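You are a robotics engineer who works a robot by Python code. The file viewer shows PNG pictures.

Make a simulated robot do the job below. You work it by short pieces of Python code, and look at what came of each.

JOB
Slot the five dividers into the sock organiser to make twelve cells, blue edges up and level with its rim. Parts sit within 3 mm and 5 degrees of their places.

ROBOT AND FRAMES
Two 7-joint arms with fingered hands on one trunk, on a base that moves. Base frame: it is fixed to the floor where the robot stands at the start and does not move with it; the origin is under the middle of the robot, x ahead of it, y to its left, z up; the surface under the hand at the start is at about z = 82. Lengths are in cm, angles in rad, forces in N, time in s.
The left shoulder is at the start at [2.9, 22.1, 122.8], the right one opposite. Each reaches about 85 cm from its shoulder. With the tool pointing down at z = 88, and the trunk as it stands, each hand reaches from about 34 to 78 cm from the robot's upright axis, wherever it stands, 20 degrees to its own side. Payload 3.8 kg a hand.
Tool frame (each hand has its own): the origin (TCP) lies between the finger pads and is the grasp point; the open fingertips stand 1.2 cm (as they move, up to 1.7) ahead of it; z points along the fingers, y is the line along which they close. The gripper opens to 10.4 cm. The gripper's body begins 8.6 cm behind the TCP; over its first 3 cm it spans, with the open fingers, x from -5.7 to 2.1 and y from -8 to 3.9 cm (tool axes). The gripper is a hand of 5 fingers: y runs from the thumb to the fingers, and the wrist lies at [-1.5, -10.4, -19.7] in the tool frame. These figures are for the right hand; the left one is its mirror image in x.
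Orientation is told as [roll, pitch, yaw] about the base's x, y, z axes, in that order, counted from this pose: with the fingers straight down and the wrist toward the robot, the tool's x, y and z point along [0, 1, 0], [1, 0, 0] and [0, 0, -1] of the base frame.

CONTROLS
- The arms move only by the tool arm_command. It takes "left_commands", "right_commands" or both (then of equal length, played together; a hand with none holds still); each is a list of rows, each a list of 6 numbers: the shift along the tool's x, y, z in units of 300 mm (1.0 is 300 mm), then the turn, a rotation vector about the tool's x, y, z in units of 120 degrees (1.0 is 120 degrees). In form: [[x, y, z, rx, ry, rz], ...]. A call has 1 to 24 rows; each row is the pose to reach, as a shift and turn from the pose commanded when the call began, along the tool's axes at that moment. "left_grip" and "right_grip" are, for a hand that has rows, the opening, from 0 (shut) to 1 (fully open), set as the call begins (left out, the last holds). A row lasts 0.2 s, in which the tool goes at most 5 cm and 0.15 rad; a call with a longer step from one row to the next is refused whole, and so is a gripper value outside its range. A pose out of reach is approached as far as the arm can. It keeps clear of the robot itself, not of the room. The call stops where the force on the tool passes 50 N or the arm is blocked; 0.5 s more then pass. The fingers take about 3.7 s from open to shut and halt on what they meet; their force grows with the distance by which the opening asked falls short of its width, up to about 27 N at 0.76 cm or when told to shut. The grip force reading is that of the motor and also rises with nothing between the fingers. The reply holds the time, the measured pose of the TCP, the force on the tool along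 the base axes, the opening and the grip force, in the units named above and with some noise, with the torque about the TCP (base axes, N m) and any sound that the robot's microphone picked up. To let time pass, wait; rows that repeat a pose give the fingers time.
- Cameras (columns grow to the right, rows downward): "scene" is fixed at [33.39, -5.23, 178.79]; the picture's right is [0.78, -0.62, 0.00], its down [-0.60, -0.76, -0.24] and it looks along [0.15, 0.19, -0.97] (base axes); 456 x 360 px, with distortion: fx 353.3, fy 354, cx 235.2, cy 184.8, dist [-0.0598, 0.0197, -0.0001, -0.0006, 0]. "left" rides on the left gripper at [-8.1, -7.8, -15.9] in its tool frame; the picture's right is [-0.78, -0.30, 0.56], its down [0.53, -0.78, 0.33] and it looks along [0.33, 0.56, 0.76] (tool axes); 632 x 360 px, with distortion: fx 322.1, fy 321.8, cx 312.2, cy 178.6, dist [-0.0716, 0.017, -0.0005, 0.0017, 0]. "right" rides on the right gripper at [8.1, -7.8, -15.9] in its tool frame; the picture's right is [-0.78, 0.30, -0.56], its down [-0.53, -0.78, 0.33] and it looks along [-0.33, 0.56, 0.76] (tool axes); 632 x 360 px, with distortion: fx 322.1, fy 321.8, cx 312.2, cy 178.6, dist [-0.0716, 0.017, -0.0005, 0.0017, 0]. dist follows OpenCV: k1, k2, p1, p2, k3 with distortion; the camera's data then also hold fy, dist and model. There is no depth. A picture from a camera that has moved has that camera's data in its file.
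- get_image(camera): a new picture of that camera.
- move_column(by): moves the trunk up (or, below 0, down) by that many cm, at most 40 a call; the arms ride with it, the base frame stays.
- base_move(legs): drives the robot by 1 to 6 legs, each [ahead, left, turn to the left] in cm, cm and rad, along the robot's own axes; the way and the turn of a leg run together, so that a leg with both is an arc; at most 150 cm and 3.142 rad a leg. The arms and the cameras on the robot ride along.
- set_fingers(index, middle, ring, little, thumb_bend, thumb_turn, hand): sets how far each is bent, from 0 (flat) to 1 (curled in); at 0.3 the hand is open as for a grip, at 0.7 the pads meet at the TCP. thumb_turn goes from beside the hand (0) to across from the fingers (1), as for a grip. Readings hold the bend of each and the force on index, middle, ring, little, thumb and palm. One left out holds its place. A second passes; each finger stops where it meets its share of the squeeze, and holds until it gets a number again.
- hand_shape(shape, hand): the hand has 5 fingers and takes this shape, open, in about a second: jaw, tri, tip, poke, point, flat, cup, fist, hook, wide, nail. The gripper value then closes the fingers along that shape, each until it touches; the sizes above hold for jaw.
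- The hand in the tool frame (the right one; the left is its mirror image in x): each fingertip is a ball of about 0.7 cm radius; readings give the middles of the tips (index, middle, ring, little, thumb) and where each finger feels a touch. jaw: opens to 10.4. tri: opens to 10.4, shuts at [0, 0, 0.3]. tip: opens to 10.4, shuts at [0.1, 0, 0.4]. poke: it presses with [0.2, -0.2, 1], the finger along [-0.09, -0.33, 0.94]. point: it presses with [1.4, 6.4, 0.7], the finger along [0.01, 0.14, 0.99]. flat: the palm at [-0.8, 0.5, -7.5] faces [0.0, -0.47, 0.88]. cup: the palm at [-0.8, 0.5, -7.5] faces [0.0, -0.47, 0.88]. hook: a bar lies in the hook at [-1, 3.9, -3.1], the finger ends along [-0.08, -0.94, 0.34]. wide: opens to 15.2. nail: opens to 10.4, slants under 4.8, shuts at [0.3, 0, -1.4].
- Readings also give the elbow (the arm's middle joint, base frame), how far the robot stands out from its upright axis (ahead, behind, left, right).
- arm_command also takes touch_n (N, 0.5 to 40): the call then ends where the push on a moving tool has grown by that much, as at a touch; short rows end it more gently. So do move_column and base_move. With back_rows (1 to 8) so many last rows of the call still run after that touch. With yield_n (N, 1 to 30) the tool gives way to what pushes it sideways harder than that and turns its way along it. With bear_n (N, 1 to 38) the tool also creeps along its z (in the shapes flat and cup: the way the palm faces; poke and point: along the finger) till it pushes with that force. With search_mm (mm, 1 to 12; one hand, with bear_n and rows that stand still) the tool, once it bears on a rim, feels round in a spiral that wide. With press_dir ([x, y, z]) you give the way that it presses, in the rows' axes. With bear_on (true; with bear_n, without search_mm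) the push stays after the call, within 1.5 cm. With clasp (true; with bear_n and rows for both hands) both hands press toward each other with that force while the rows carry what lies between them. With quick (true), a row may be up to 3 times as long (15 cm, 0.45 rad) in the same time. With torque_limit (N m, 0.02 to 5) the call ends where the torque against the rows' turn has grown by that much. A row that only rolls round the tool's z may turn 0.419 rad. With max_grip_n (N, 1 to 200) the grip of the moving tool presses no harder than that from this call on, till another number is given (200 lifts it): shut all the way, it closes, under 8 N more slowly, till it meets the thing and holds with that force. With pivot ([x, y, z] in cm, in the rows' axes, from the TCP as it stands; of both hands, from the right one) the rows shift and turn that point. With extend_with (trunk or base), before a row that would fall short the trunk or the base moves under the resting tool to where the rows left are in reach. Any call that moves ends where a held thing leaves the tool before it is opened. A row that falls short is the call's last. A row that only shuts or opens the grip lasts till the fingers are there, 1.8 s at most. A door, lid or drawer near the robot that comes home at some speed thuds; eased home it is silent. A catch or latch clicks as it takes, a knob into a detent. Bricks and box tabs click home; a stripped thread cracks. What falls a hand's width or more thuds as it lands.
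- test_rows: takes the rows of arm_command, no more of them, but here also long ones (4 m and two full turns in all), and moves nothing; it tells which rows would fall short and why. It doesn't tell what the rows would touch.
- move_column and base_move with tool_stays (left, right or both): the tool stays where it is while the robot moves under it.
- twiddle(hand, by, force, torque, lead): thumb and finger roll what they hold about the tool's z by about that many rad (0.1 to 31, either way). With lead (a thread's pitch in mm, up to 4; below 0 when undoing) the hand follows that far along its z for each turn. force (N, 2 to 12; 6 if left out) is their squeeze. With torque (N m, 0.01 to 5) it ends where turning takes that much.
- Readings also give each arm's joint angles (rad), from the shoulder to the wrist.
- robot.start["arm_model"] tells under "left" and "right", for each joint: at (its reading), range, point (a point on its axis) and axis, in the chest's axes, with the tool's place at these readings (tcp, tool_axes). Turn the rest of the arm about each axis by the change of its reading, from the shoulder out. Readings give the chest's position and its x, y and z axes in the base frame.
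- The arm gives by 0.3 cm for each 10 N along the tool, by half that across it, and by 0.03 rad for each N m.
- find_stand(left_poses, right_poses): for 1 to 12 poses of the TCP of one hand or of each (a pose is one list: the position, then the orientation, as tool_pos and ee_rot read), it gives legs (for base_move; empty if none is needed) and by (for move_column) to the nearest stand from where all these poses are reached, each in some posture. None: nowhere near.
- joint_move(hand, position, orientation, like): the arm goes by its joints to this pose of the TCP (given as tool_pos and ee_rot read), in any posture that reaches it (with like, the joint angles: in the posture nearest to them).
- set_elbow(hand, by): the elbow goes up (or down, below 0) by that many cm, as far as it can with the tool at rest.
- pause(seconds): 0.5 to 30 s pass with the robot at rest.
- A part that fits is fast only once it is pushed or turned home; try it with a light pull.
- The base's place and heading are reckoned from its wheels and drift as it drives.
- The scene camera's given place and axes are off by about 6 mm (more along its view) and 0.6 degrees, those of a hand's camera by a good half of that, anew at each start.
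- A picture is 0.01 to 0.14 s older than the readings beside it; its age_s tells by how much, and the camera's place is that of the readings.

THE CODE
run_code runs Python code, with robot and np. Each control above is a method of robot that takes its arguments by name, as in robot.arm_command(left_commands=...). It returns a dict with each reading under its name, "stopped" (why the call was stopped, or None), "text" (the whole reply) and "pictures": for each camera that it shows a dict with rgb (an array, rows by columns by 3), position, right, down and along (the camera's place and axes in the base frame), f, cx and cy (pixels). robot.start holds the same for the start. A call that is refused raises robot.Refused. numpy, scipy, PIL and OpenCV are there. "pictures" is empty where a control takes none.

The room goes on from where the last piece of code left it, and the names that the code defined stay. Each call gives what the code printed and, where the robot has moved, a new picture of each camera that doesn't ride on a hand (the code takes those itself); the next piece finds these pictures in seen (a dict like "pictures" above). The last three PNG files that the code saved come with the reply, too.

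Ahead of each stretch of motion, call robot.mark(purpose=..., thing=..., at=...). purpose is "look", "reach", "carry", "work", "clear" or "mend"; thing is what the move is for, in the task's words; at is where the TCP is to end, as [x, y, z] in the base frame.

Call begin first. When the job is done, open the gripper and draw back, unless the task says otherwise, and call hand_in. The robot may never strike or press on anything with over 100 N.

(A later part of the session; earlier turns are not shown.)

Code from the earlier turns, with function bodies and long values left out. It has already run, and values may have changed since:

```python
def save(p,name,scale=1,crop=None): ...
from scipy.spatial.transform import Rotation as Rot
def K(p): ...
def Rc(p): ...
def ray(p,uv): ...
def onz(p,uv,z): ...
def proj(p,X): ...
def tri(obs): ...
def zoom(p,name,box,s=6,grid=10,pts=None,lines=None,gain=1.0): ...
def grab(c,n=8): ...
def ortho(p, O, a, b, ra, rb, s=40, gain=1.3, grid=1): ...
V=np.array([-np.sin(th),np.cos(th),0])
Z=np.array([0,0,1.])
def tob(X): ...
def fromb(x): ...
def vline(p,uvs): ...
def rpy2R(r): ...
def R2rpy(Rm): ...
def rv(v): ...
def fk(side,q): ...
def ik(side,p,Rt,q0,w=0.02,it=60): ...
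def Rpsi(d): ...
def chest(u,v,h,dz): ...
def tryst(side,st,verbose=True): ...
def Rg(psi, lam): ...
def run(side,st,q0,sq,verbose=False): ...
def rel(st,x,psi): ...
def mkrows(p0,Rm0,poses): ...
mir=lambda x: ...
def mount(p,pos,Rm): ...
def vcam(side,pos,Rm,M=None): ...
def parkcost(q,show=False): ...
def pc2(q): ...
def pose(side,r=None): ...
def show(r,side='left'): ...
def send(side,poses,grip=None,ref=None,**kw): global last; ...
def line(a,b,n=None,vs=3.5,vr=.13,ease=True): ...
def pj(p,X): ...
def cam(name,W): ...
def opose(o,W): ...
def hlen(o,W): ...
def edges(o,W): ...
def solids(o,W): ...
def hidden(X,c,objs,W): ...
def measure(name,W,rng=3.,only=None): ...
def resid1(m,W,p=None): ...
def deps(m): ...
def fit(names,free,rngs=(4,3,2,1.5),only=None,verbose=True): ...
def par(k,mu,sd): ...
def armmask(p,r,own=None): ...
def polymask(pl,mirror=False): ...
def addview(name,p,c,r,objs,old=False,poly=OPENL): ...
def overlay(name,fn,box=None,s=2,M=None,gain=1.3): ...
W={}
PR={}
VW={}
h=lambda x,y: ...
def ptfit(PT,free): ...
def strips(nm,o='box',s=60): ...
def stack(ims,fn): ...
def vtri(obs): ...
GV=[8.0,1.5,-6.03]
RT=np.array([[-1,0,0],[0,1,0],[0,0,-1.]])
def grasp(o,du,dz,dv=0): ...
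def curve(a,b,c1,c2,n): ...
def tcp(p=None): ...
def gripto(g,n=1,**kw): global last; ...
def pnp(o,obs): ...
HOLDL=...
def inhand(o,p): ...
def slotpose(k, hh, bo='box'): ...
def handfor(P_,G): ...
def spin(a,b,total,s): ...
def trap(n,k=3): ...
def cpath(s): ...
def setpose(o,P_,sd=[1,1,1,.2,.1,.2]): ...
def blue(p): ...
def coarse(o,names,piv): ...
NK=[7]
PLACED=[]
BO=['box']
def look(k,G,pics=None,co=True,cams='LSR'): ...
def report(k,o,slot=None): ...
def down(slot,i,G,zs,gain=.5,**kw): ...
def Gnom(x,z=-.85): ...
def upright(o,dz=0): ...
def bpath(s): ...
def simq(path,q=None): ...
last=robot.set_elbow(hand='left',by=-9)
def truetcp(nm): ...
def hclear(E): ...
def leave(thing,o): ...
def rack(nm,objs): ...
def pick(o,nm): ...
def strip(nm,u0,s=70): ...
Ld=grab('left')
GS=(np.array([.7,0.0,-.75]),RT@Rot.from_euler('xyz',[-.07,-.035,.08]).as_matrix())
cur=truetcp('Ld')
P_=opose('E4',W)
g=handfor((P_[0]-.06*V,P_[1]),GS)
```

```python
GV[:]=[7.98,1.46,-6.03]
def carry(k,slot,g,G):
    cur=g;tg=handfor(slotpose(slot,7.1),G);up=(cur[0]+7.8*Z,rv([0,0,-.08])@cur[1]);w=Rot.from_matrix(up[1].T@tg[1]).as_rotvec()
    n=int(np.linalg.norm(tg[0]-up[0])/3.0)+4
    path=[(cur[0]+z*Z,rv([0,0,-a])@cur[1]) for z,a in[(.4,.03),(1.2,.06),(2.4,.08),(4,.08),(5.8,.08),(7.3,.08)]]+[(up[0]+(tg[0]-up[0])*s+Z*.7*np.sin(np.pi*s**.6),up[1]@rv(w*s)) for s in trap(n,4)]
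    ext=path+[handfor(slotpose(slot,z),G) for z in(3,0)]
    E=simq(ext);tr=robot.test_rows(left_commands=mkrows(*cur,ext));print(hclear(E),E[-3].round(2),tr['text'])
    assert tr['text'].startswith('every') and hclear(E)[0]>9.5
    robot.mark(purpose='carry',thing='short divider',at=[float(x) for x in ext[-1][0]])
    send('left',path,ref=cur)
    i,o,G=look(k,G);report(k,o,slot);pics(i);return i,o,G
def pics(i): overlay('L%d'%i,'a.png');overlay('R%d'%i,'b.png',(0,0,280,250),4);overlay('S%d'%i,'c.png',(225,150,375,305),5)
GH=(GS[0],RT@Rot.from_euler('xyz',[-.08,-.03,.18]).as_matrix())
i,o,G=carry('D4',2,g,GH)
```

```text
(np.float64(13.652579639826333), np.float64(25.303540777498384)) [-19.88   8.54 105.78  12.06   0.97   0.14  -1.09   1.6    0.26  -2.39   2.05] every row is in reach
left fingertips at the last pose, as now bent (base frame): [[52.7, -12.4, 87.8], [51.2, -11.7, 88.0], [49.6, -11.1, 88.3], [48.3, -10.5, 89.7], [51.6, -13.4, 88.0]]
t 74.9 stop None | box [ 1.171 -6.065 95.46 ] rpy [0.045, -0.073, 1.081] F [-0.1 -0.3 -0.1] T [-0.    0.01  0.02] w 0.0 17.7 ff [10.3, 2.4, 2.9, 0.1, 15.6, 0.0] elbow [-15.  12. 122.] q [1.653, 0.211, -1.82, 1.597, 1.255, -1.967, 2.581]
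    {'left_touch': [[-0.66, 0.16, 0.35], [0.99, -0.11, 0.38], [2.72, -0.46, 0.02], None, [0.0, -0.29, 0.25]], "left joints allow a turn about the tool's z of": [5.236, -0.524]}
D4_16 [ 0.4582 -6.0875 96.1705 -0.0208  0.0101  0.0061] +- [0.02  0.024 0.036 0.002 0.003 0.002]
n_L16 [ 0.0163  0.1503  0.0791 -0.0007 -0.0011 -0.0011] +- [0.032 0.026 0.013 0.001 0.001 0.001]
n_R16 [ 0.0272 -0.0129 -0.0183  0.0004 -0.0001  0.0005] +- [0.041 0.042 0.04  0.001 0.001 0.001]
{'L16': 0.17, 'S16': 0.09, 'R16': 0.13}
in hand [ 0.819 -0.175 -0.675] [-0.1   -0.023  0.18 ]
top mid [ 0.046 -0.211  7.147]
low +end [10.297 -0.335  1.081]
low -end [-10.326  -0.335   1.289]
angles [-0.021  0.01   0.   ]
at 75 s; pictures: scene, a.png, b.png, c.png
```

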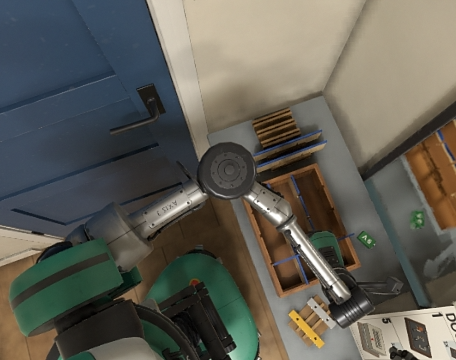

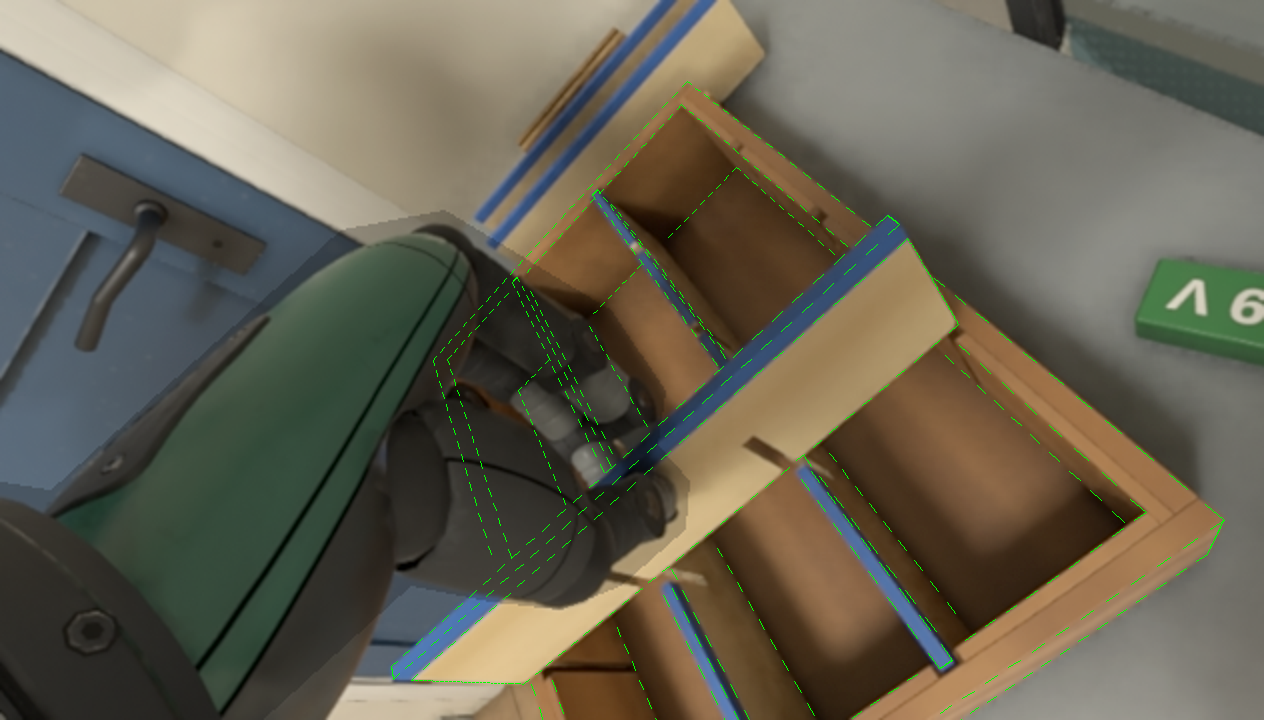

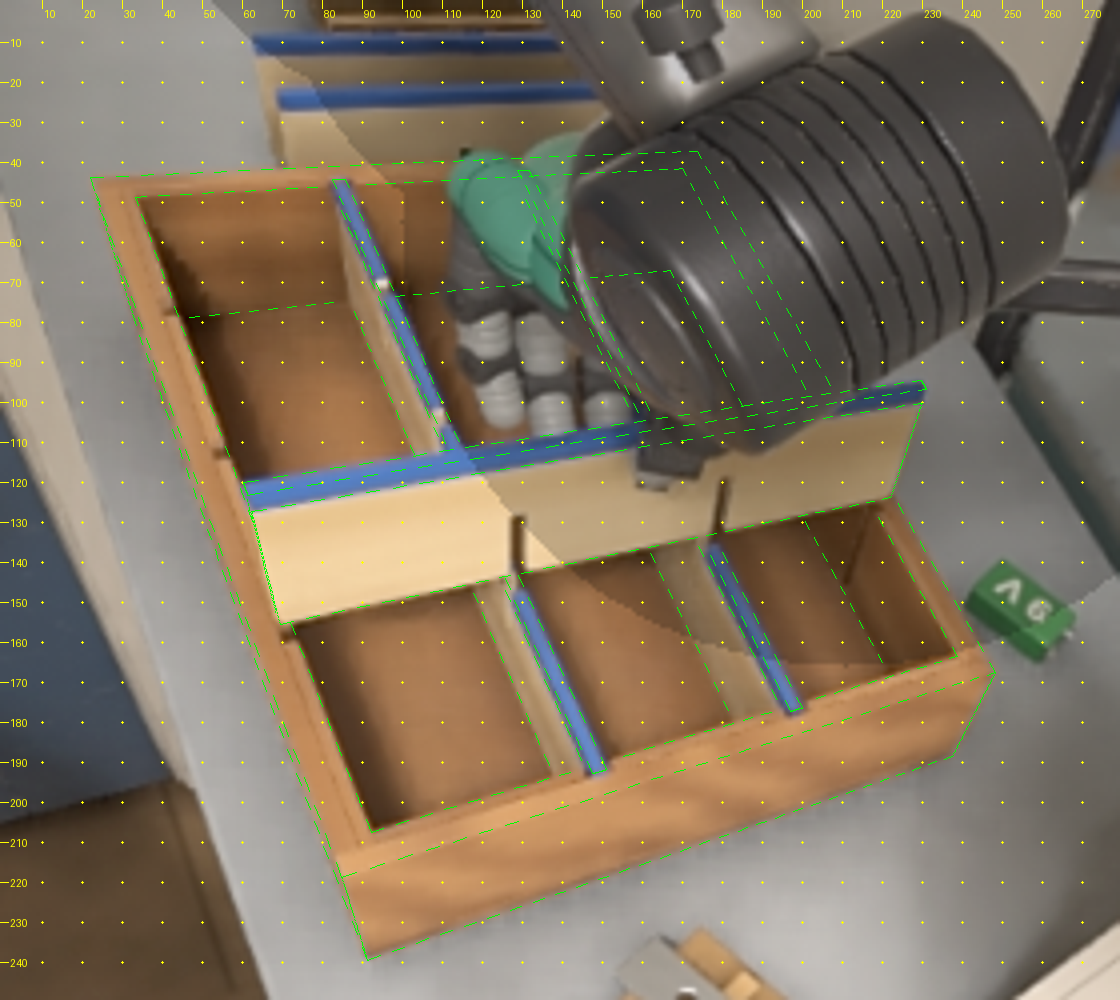

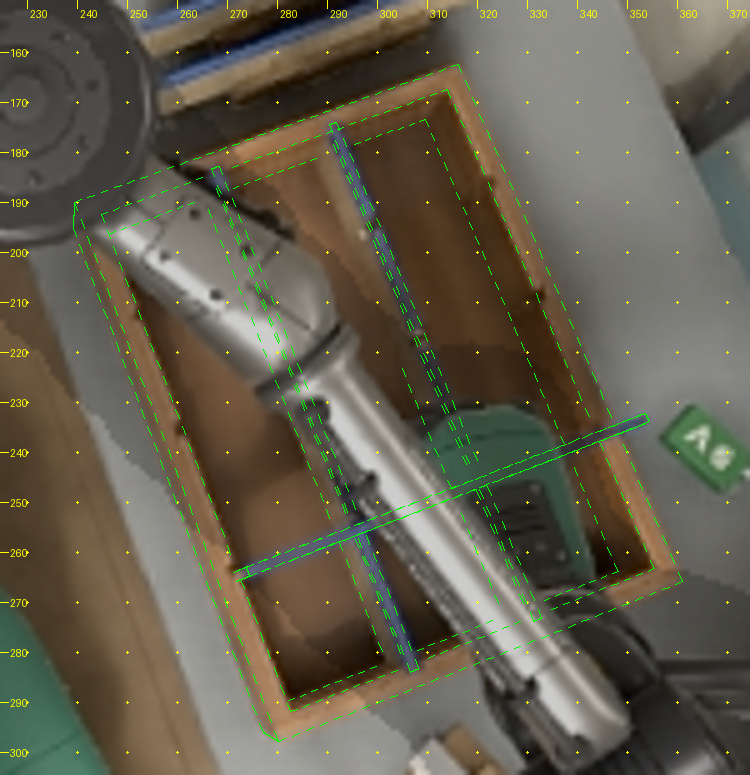

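```python
def look(k,G,pics=None,co=True,cams='LSR'):
    i=NK[0];NK[0]+=1;o='%s_%d'%(k,i)
    pics=pics or (grab('left'),grab('scene'),grab('right'))
    t,Rm=tcp(pics[0]);setpose(o,(t+Rm@G[0],Rm@G[1]));objs=[BO[0],o]+PLACED
    addview('L%d'%i,pics[0],'left',last,objs,poly=HOLDL);addview('S%d'%i,pics[1],'scene',last,objs);addview('R%d'%i,pics[2],'right',last,objs)
    names=[c+str(i) for c in cams]
    for c in 'LR': par('n_%s%d'%(c,i),np.zeros(6),[.1]*3+[.002]*3)
    if co: coarse(o,names,t)
    fr=[o]+['n_'+n for n in names]
    fit(names,fr,(5,4,3,2),verbose=0);fit(names,fr+PLACED,(2,1.5,1.2),verbose=2)
    return i,o,inhand(o,pics[0])
PR['n_L16']=(np.zeros(6),np.array([.1]*3+[.002]*3))
fit(['L16','S16','R16'],[o,'n_L16','n_R16']+PLACED,(2,1.5,1.2),verbose=2);G=inhand(o,VW['L16']['p']);report('D4',o,2)
cur=tcp(VW['L%d'%i]['p']);tg=handfor(slotpose(2,6.25),G)
send('left',line(cur,tg,4),ref=cur,touch_n=2.5)
i,o,G=look('D4',G);report('D4',o,2);pics(i)
```

```text
D4_16 [ 0.4291 -6.0826 96.1714 -0.0211  0.009   0.0048] +- [0.019 0.021 0.032 0.002 0.003 0.002]
n_L16 [-0.0228  0.1876  0.0745  0.0004 -0.0003 -0.0008] +- [0.038 0.025 0.014 0.001 0.001 0.001]
n_R16 [ 0.0205 -0.0188 -0.0201  0.0001 -0.0002  0.0007] +- [0.043 0.043 0.044 0.001 0.001 0.001]
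D3_p [-3.047   0.0806 89.1041  0.0011  0.0008  1.5757] +- [0.016 0.134 0.048 0.003 0.005 0.001]
D5_p [ 3.7266  0.2271 89.0969 -0.003  -0.0018 -1.5653] +- [0.014 0.094 0.045 0.003 0.004 0.001]
{'L16': 0.1, 'S16': 0.1, 'R16': 0.13}
in hand [ 0.849 -0.176 -0.675] [-0.1   -0.024  0.179]
top mid [ 0.017 -0.206  7.148]
low +end [10.275 -0.346  1.094]
low -end [-10.349  -0.317   1.278]
angles [-0.021  0.009 -0.001]
t 76.1 stop None | box [ 1.216 -5.619 94.52 ] rpy [0.042, -0.092, 1.083] F [-0.1 -0.8 -1.4] T [0.01 0.03 0.01] w 0.03 18.2 ff [12.1, 3.3, 2.3, 0.0, 16.2, 0.1] elbow [-15.  11. 123.] q [1.681, 0.188, -1.894, 1.585, 1.285, -1.92, 2.604]
    {'left_touch': [[-0.22, 0.2, 0.29], [0.78, 0.12, 0.41], [2.66, -0.57, -0.07], None, [0.25, -0.29, 0.24]], "left joints allow a turn about the tool's z of": [5.236, -0.524]}
D4_17 [ 0.2373 -5.7116 95.3963  0.0057  0.0217  0.0779] +- [0.02  0.024 0.033 0.002 0.003 0.002]
n_L17 [-0.0631  0.0565  0.1122  0.0006 -0.0003 -0.0002] +- [0.038 0.025 0.014 0.001 0.001 0.001]
n_R17 [ 0.0176 -0.0469 -0.0339 -0.     -0.      0.0005] +- [0.055 0.056 0.058 0.001 0.001 0.001]
D3_p [-3.0512  0.1021 89.1085  0.0013  0.0001  1.5759] +- [0.016 0.133 0.048 0.003 0.005 0.001]
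D5_p [ 3.7249  0.2383 89.0804 -0.0033 -0.001  -1.5654] +- [0.015 0.094 0.055 0.003 0.005 0.001]
{'L17': 0.11, 'S17': 0.09, 'R17': 0.13}
in hand [ 1.03  -0.038 -0.75 ] [-0.095  0.003  0.249]
top mid [-0.173  0.166  6.373]
low +end [9.979 0.93  0.187]
low -end [-10.588  -0.549   0.634]
angles [0.006 0.022 0.072]
at 76 s; pictures: scene, a.png, b.png, c.png
```

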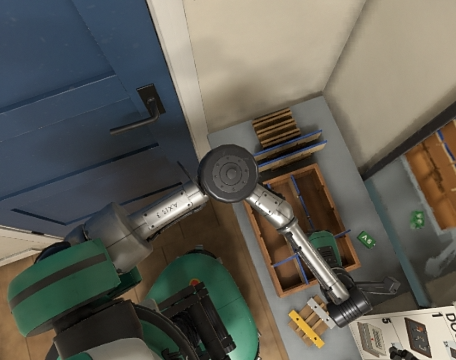

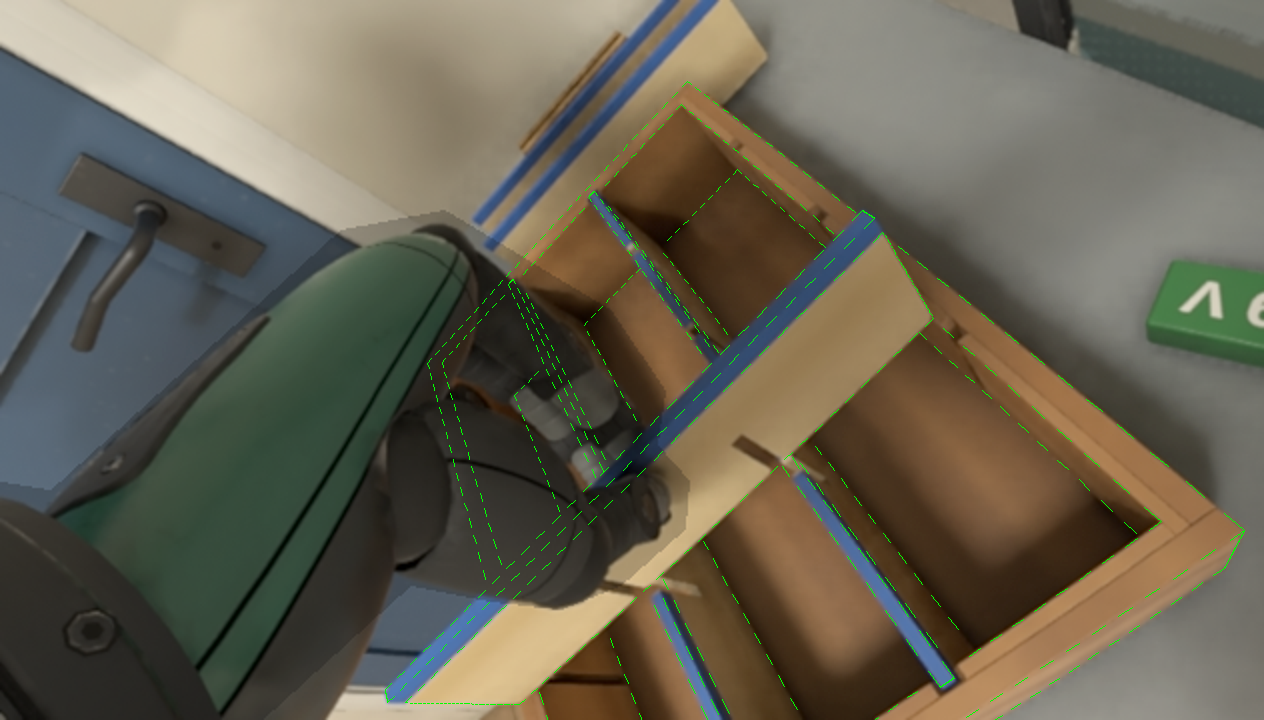

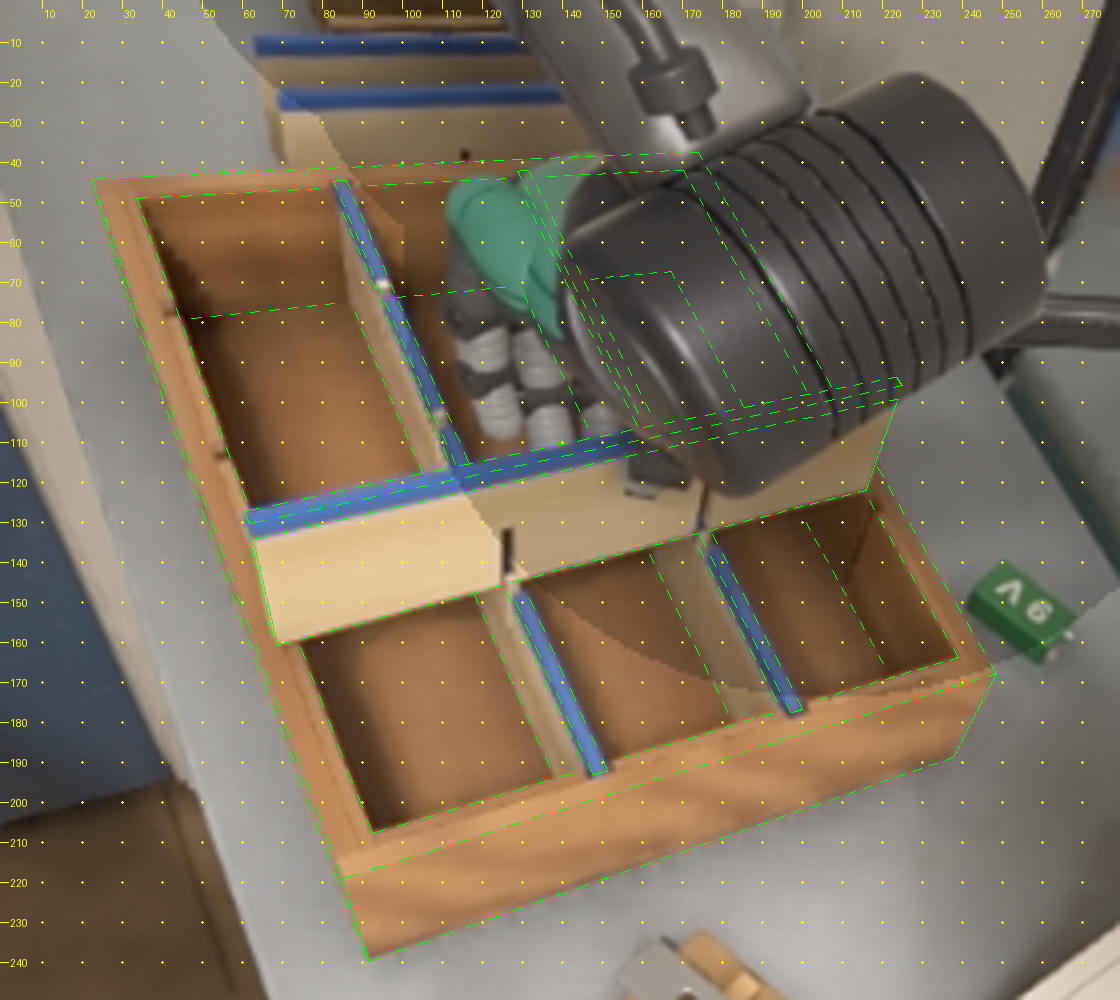

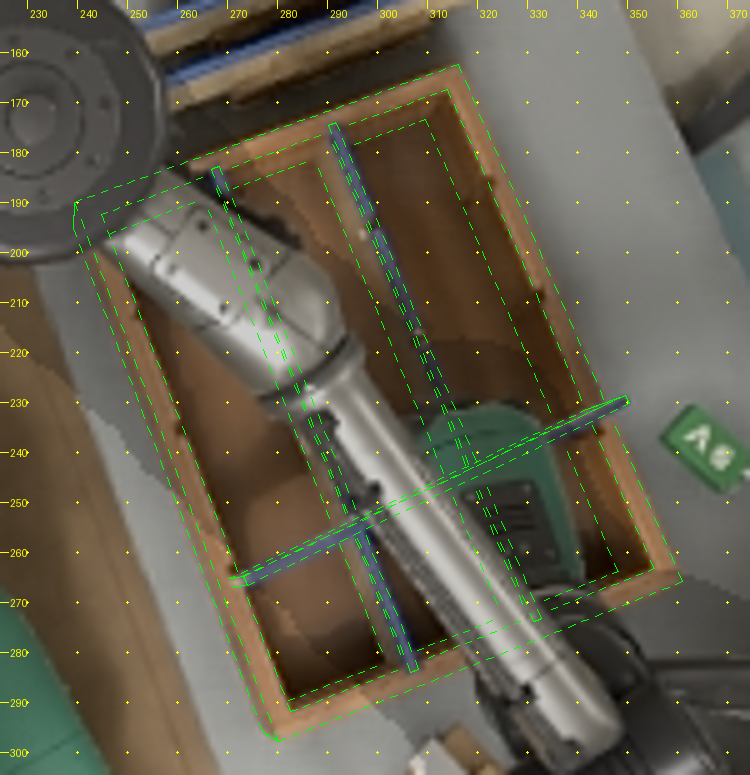

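```python
print(last['left_fingertips'],last['left_bend'],[VW[c+'17']['p']['age_s'] for c in 'LSR'])
last=robot.pause(seconds=1.0);show(last);print(last['left_fingertips'])
i,o,G=look('D4',G);report('D4',o,2);pics(i)
```

```text
[[-0.09, 0.55, 0.41], [1.06, 0.35, 0.35], [2.82, 0.0, 0.04], [4.23, 0.35, -1.23], [0.2, -0.78, 0.21]] [0.7, 0.71, 0.72, 0.71, 0.68, 1.0] [0.03, 0.078, 0.032]
t 77.1 stop None | box [ 1.2   -5.635 94.53 ] rpy [0.042, -0.092, 1.082] F [ 0.8  0.5 -0.9] T [0.01 0.04 0.  ] w 0.03 18.1 ff [12.1, 3.1, 2.5, 0.0, 16.4, 0.0] elbow [-15.  11. 123.] q [1.681, 0.188, -1.894, 1.585, 1.285, -1.92, 2.604]
    {'left_mean force': [-0.08, -0.01, -0.45], 'left_touch': [[-0.22, 0.2, 0.24], [0.84, 0.12, 0.44], [2.63, -0.42, -0.1], None, [0.3, -0.31, 0.25]], 'right_mean force': [-0.16, -0.08, -0.1]}
[[-0.21, 0.58, 0.43], [1.06, 0.35, 0.35], [2.82, 0.0, 0.04], [4.23, 0.35, -1.23], [0.2, -0.78, 0.21]]
D4_18 [ 0.2404 -5.7196 95.3825  0.0041  0.0228  0.0772] +- [0.021 0.026 0.036 0.003 0.003 0.002]
n_L18 [-0.051   0.0641  0.1118  0.0007 -0.0003 -0.0004] +- [0.038 0.025 0.014 0.001 0.001 0.001]
n_R18 [ 0.0296 -0.0521 -0.0321  0.     -0.0001  0.0004] +- [0.054 0.057 0.058 0.001 0.001 0.001]
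D3_p [-3.0493  0.0977 89.1036  0.0009  0.0008  1.576 ] +- [0.016 0.133 0.048 0.003 0.005 0.001]
D5_p [ 3.7257  0.2355 89.0817 -0.0032 -0.0014 -1.5653] +- [0.015 0.096 0.054 0.003 0.005 0.001]
{'L18': 0.1, 'S18': 0.09, 'R18': 0.12}
in hand [ 1.012 -0.036 -0.732] [-0.096  0.004  0.248]
top mid [-0.17   0.158  6.359]
low +end [9.977 0.905 0.162]
low -end [-10.591  -0.559   0.632]
angles [0.004 0.023 0.071]
at 77 s; pictures: scene, a.png, b.png, c.png
```

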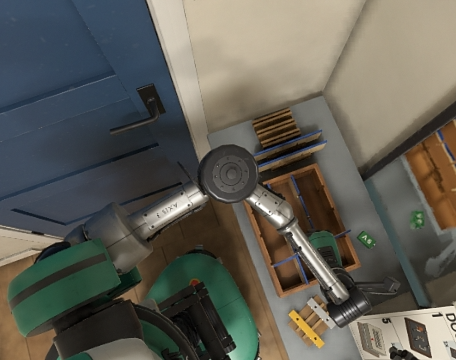

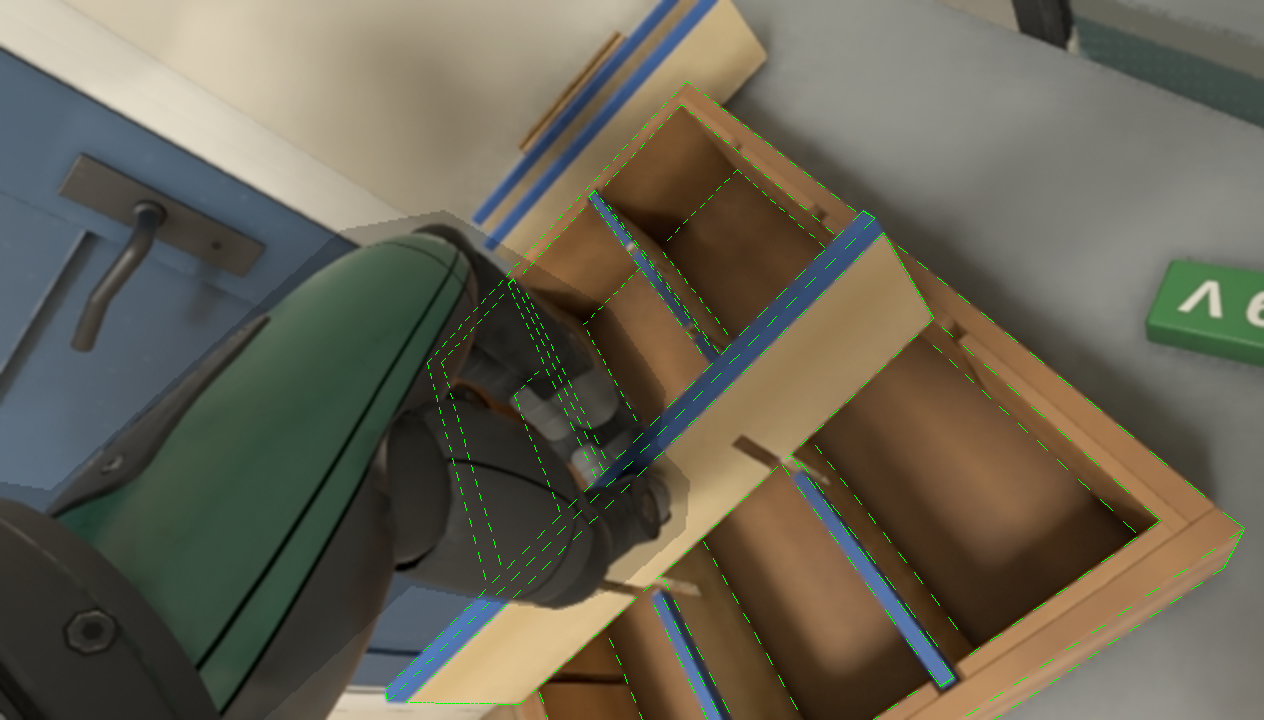

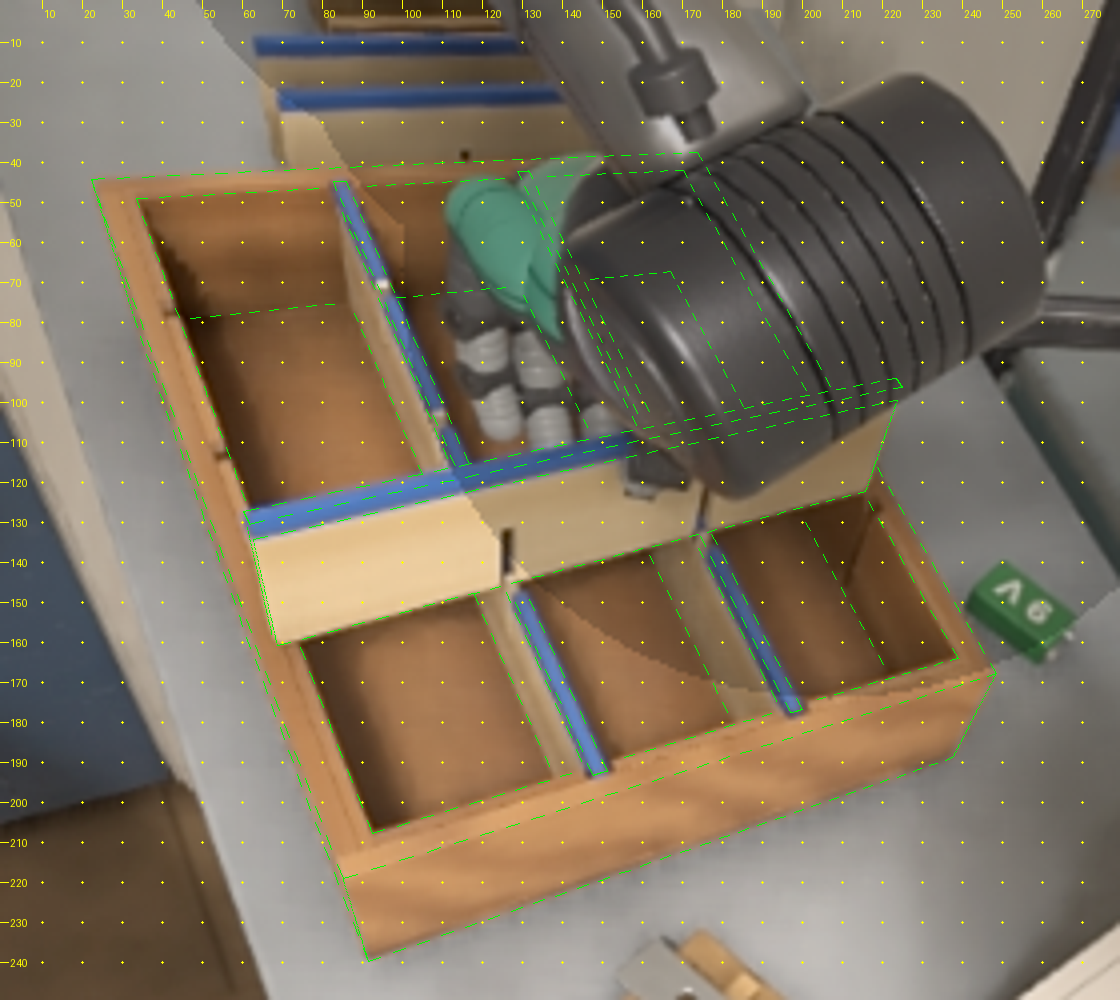

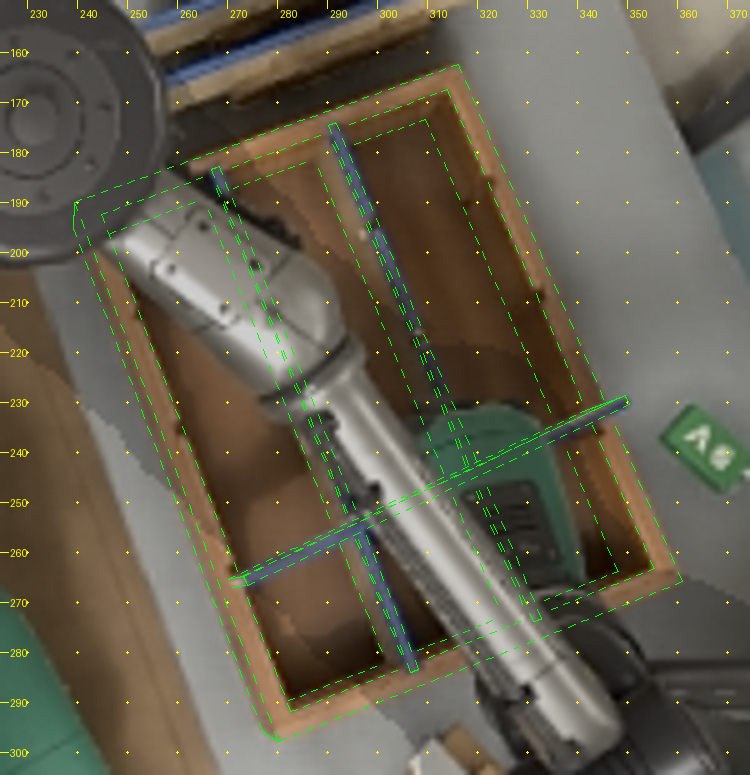

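```python
cur=tcp(VW['L%d'%i]['p']);tg=handfor(slotpose(2,6.25),G)
send('left',line(cur,tg,5),ref=cur,touch_n=2.5)
i,o,G=look('D4',G);report('D4',o,2);pics(i)
```

```text
t 78.6 stop None | box [ 1.259 -5.847 94.39 ] rpy [0.018, -0.095, 1.018] F [ 0.6 -0.2 -0.8] T [0.   0.02 0.02] w 0.0 18.1 ff [11.5, 2.4, 3.0, 0.0, 16.8, 0.0] elbow [-15.  11. 124.] q [1.691, 0.208, -1.908, 1.637, 1.237, -1.89, 2.587]
    {'left_touch': [[-0.69, 0.16, 0.48], [0.95, -0.22, 0.44], [2.71, -0.41, -0.02], None, [0.02, -0.38, 0.36]], "left joints allow a turn about the tool's z of": [2.094, -0.524]}
D4_19 [ 0.5655 -5.7362 95.1969  0.022  -0.0345 -0.0739] +- [0.019 0.021 0.031 0.002 0.003 0.002]
n_L19 [-0.1276  0.0932 -0.0298  0.001  -0.0003  0.0013] +- [0.039 0.024 0.014 0.001 0.001 0.001]
n_R19 [ 0.0159 -0.0329 -0.0253  0.0003  0.0001  0.0004] +- [0.054 0.057 0.059 0.001 0.001 0.001]
D3_p [-3.0438  0.0906 89.0945  0.0027  0.0003  1.5765] +- [0.038 0.2   0.065 0.004 0.007 0.003]
D5_p [ 3.7219  0.2344 89.0442 -0.0024  0.0013 -1.5655] +- [0.017 0.1   0.075 0.003 0.007 0.001]
{'L19': 0.1, 'S19': 0.09, 'R19': 0.14}
in hand [ 0.843 -0.171 -0.856] [-0.076 -0.035  0.165]
top mid [0.155 0.14  6.174]
low +end [10.644 -0.57   0.57 ]
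low -end [-9.903  1.078 -0.14 ]
angles [ 0.022 -0.034 -0.08 ]
at 79 s; pictures: scene, a.png, b.png, c.png
```

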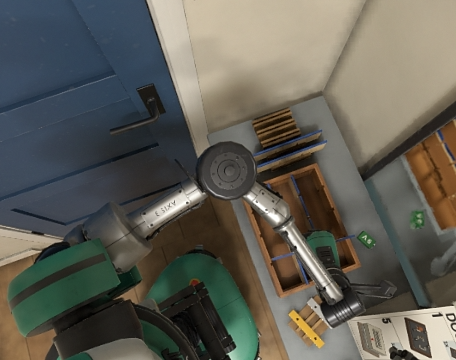

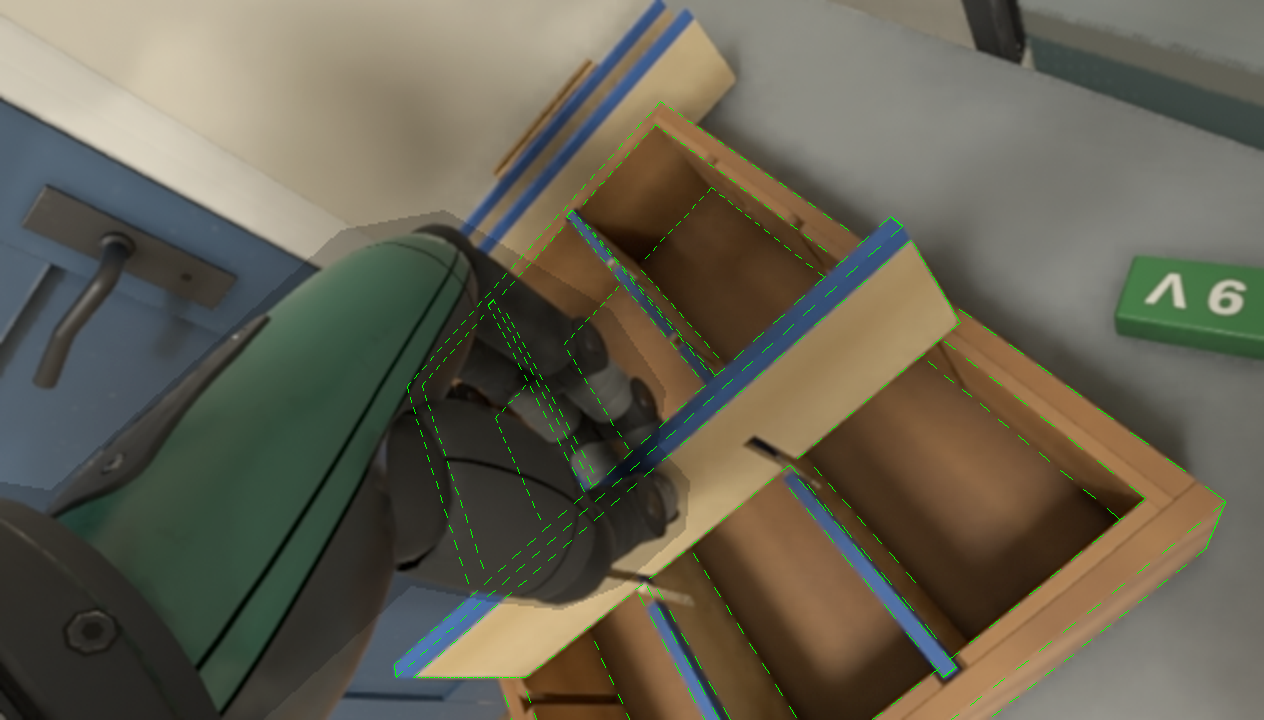

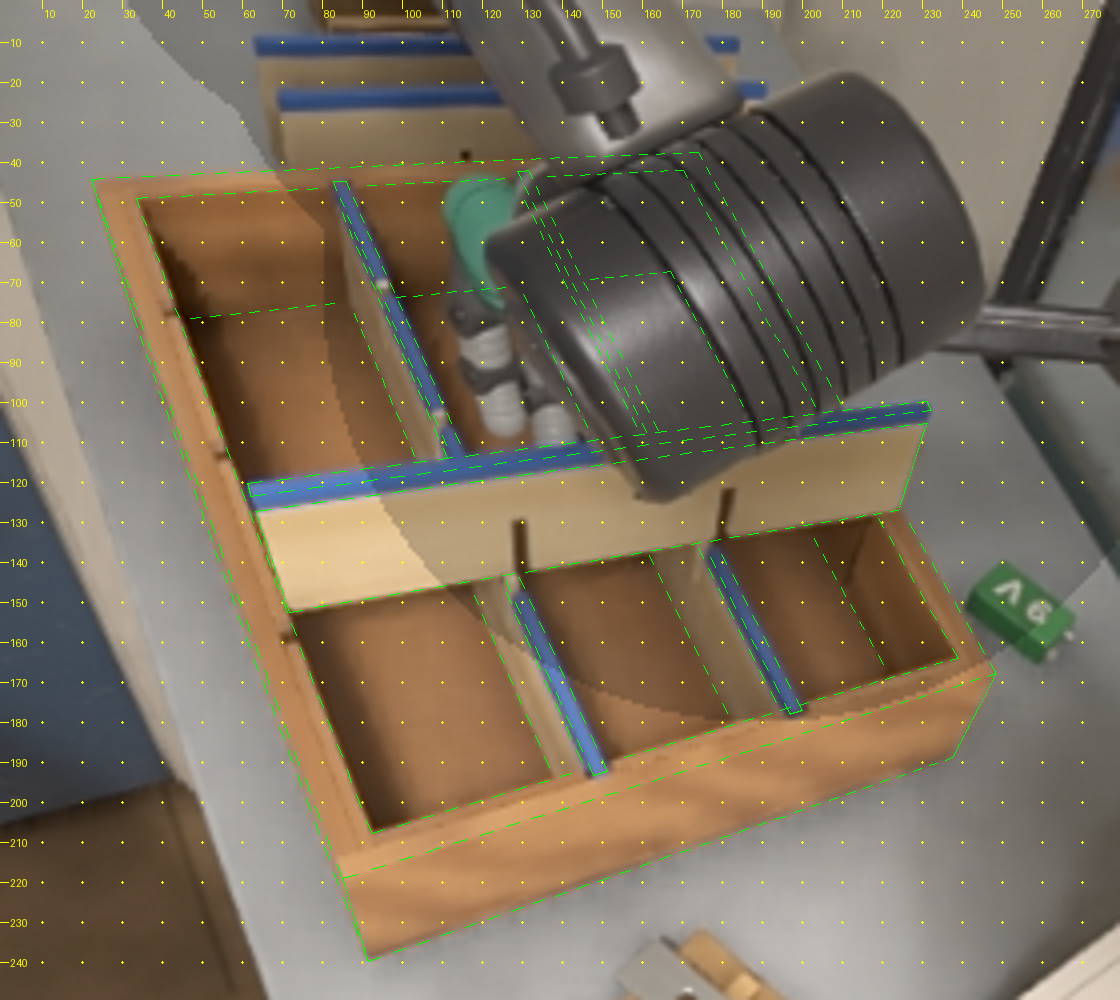

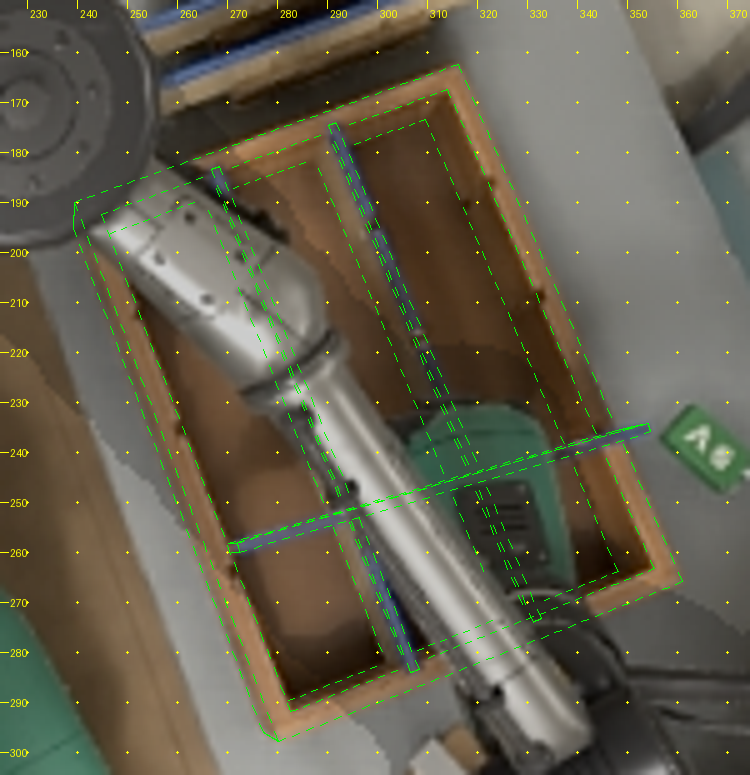

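```python
G_in=inhand('D4_18',VW['L18']['p']);G_out=G
cur=tcp(VW['L%d'%i]['p']);tg=handfor(slotpose(2,6.35),G)
send('left',[(cur[0]+.3*Z,cur[1])]+line((cur[0]+.3*Z,cur[1]),tg,5),ref=cur,max_grip_n=200);print(last['left_fingertips'])
i,o,G=look('D4',G);report('D4',o,2);pics(i)
```

```text
in hand [ 1.012 -0.036 -0.732] [-0.096  0.004  0.248]
t 80.3 stop None | box [ 1.274 -5.926 94.42 ] rpy [0.048, -0.068, 1.098] F [-0.3 -0.4 -0.1] T [ 0.02 -0.02  0.  ] w 0.0 26.9 ff [17.1, 4.8, 3.5, 0.1, 25.3, 0.0] elbow [-15.  11. 123.] q [1.67, 0.197, -1.874, 1.578, 1.292, -1.916, 2.604]
    {'left_touch': [[-0.66, 0.29, 0.45], [0.96, -0.17, 0.26], [2.72, -0.35, -0.08], None, [0.04, -0.28, 0.34]], "left joints allow a turn about the tool's z of": [5.236, -0.524]}
[[-0.66, 0.71, 0.37], [1.06, 0.35, 0.35], [2.8, -0.01, 0.02], [4.22, 0.28, -1.26], [-0.06, -0.76, 0.15]]
D4_20 [ 0.5013 -5.8938 95.2783 -0.0251  0.025   0.0609] +- [0.02  0.021 0.031 0.002 0.003 0.002]
n_L20 [-0.0149  0.0816  0.07    0.0005 -0.0005 -0.0014] +- [0.038 0.024 0.013 0.001 0.001 0.001]
n_R20 [ 0.0268 -0.048  -0.0378 -0.0001  0.0001  0.0005] +- [0.054 0.056 0.057 0.001 0.001 0.001]
D3_p [-3.0503  0.0909 89.1029  0.0014  0.0004  1.5759] +- [0.015 0.133 0.048 0.003 0.005 0.001]
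D5_p [ 3.7306  0.2204 89.0966 -0.0035 -0.0014 -1.5654] +- [0.014 0.097 0.048 0.003 0.004 0.001]
{'L20': 0.1, 'S20': 0.1, 'R20': 0.13}
in hand [ 0.754 -0.077 -0.709] [-0.1   -0.007  0.219]
top mid [ 0.09  -0.018  6.255]
low +end [10.243  0.389  0.037]
low -end [-10.344  -0.739   0.553]
angles [-0.025  0.025  0.055]
at 80 s; pictures: scene, a.png, b.png, c.png
```

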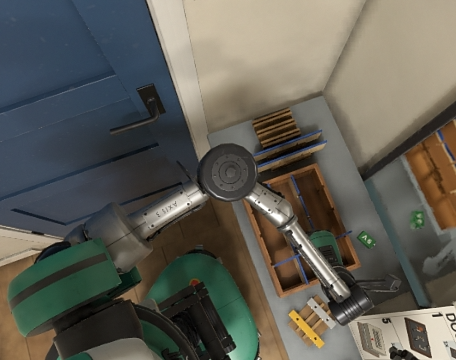

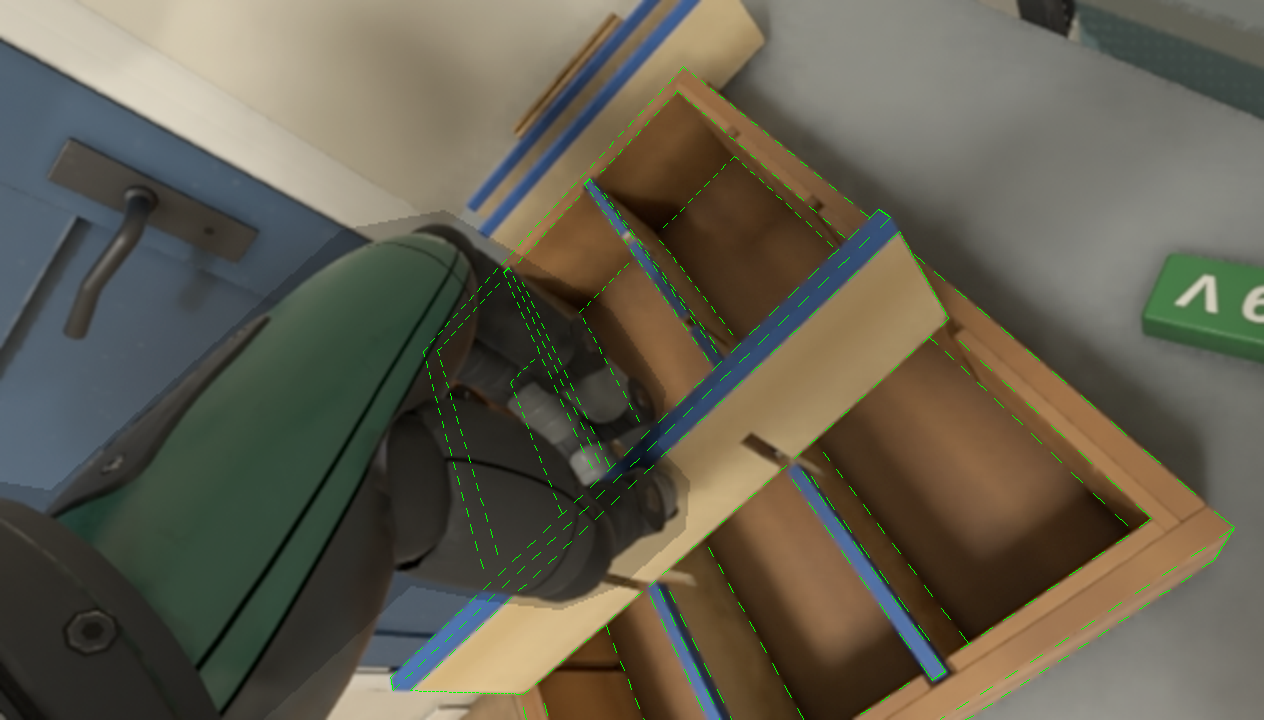

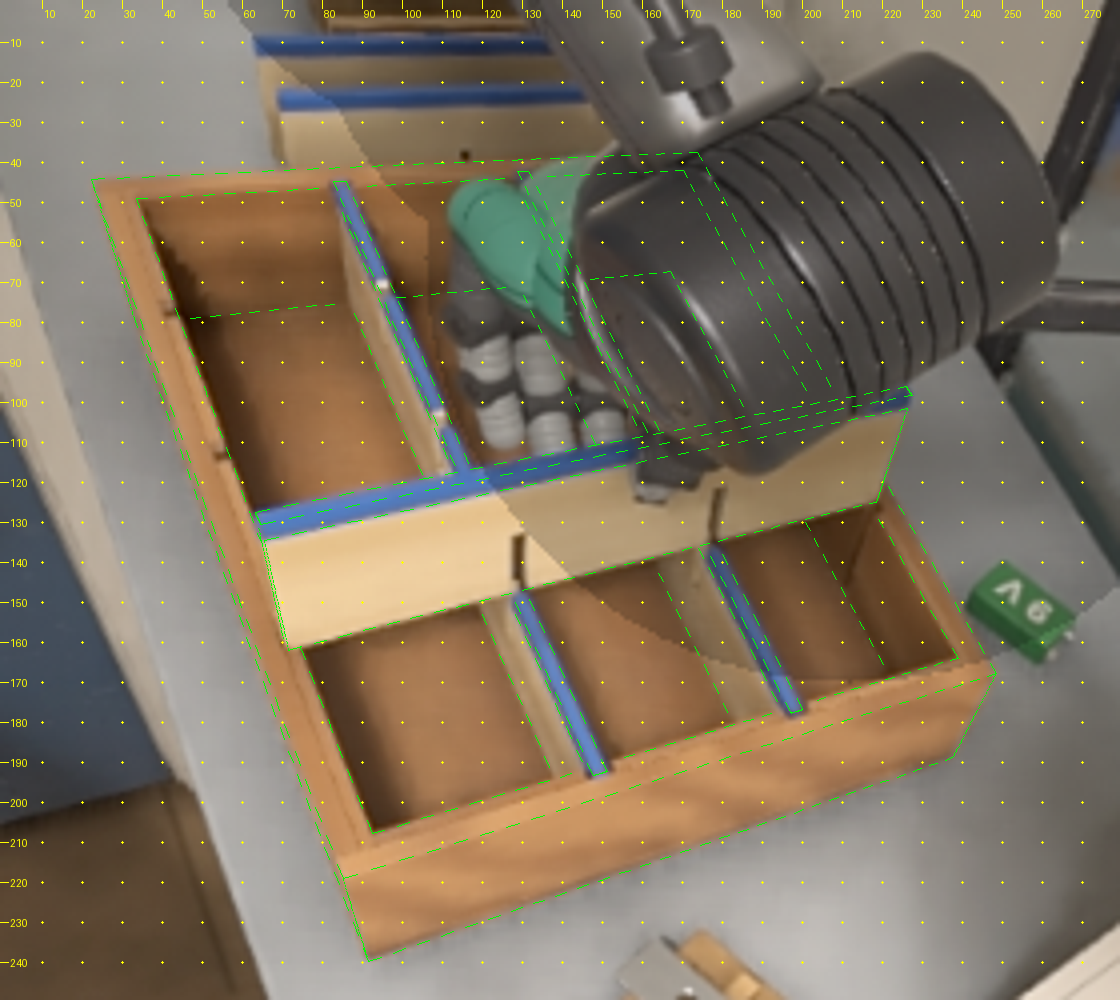

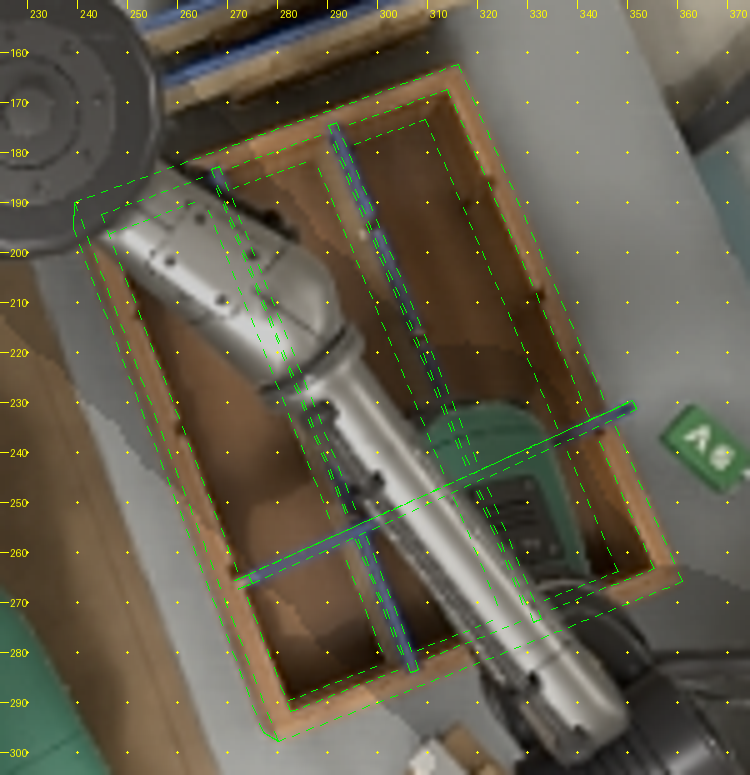

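```python
cur=tcp(VW['L%d'%i]['p']);tg=handfor(slotpose(2,6.28),G)
send('left',line(cur,tg,5),ref=cur,touch_n=3);print(last['left_fingertips'])
i,o,G=look('D4',G);report('D4',o,2);overlay('L%d'%i,'a.png')
```

```text
t 81.5 stop None | box [ 0.973 -5.908 94.63 ] rpy [0.032, -0.097, 1.04] F [ 0.   0.3 -0.8] T [-0.03  0.01  0.  ] w 0.0 26.9 ff [17.1, 5.1, 3.7, 0.0, 25.7, 0.1] elbow [-15.  11. 123.] q [1.682, 0.195, -1.894, 1.616, 1.255, -1.915, 2.592]
    {'left_touch': [[-0.68, 0.34, 0.42], [0.99, -0.11, 0.51], [2.68, -0.44, -0.14], None, [0.0, -0.28, 0.28]], "left joints allow a turn about the tool's z of": [5.236, -0.524]}
[[-0.66, 0.71, 0.37], [1.06, 0.35, 0.35], [2.8, -0.01, 0.02], [4.22, 0.28, -1.26], [-0.06, -0.76, 0.15]]
D4_21 [ 0.3819 -5.8777 95.3829 -0.0051 -0.0033  0.0005] +- [0.02  0.021 0.032 0.002 0.003 0.002]
n_L21 [ 0.0528  0.0833  0.0321  0.0012  0.0013 -0.0005] +- [0.039 0.026 0.015 0.001 0.001 0.001]
n_R21 [ 0.033  -0.0557 -0.0374 -0.      0.      0.0002] +- [0.055 0.057 0.059 0.001 0.001 0.001]
D3_p [-3.0399  0.091  89.1137  0.0035  0.0017  1.5759] +- [0.037 0.2   0.065 0.004 0.007 0.003]
D5_p [ 3.7191  0.2244 89.057  -0.0031  0.0016 -1.5658] +- [0.018 0.098 0.074 0.003 0.007 0.001]
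{'L21': 0.09, 'S21': 0.1, 'R21': 0.14}
in hand [ 0.68  -0.108 -0.68 ] [-0.107 -0.016  0.214]
top mid [-0.029 -0.001  6.36 ]
low +end [10.303 -0.089  0.43 ]
low -end [-10.322   0.027   0.362]
angles [-0.005 -0.003 -0.006]
at 81 s; pictures: scene, a.png
```

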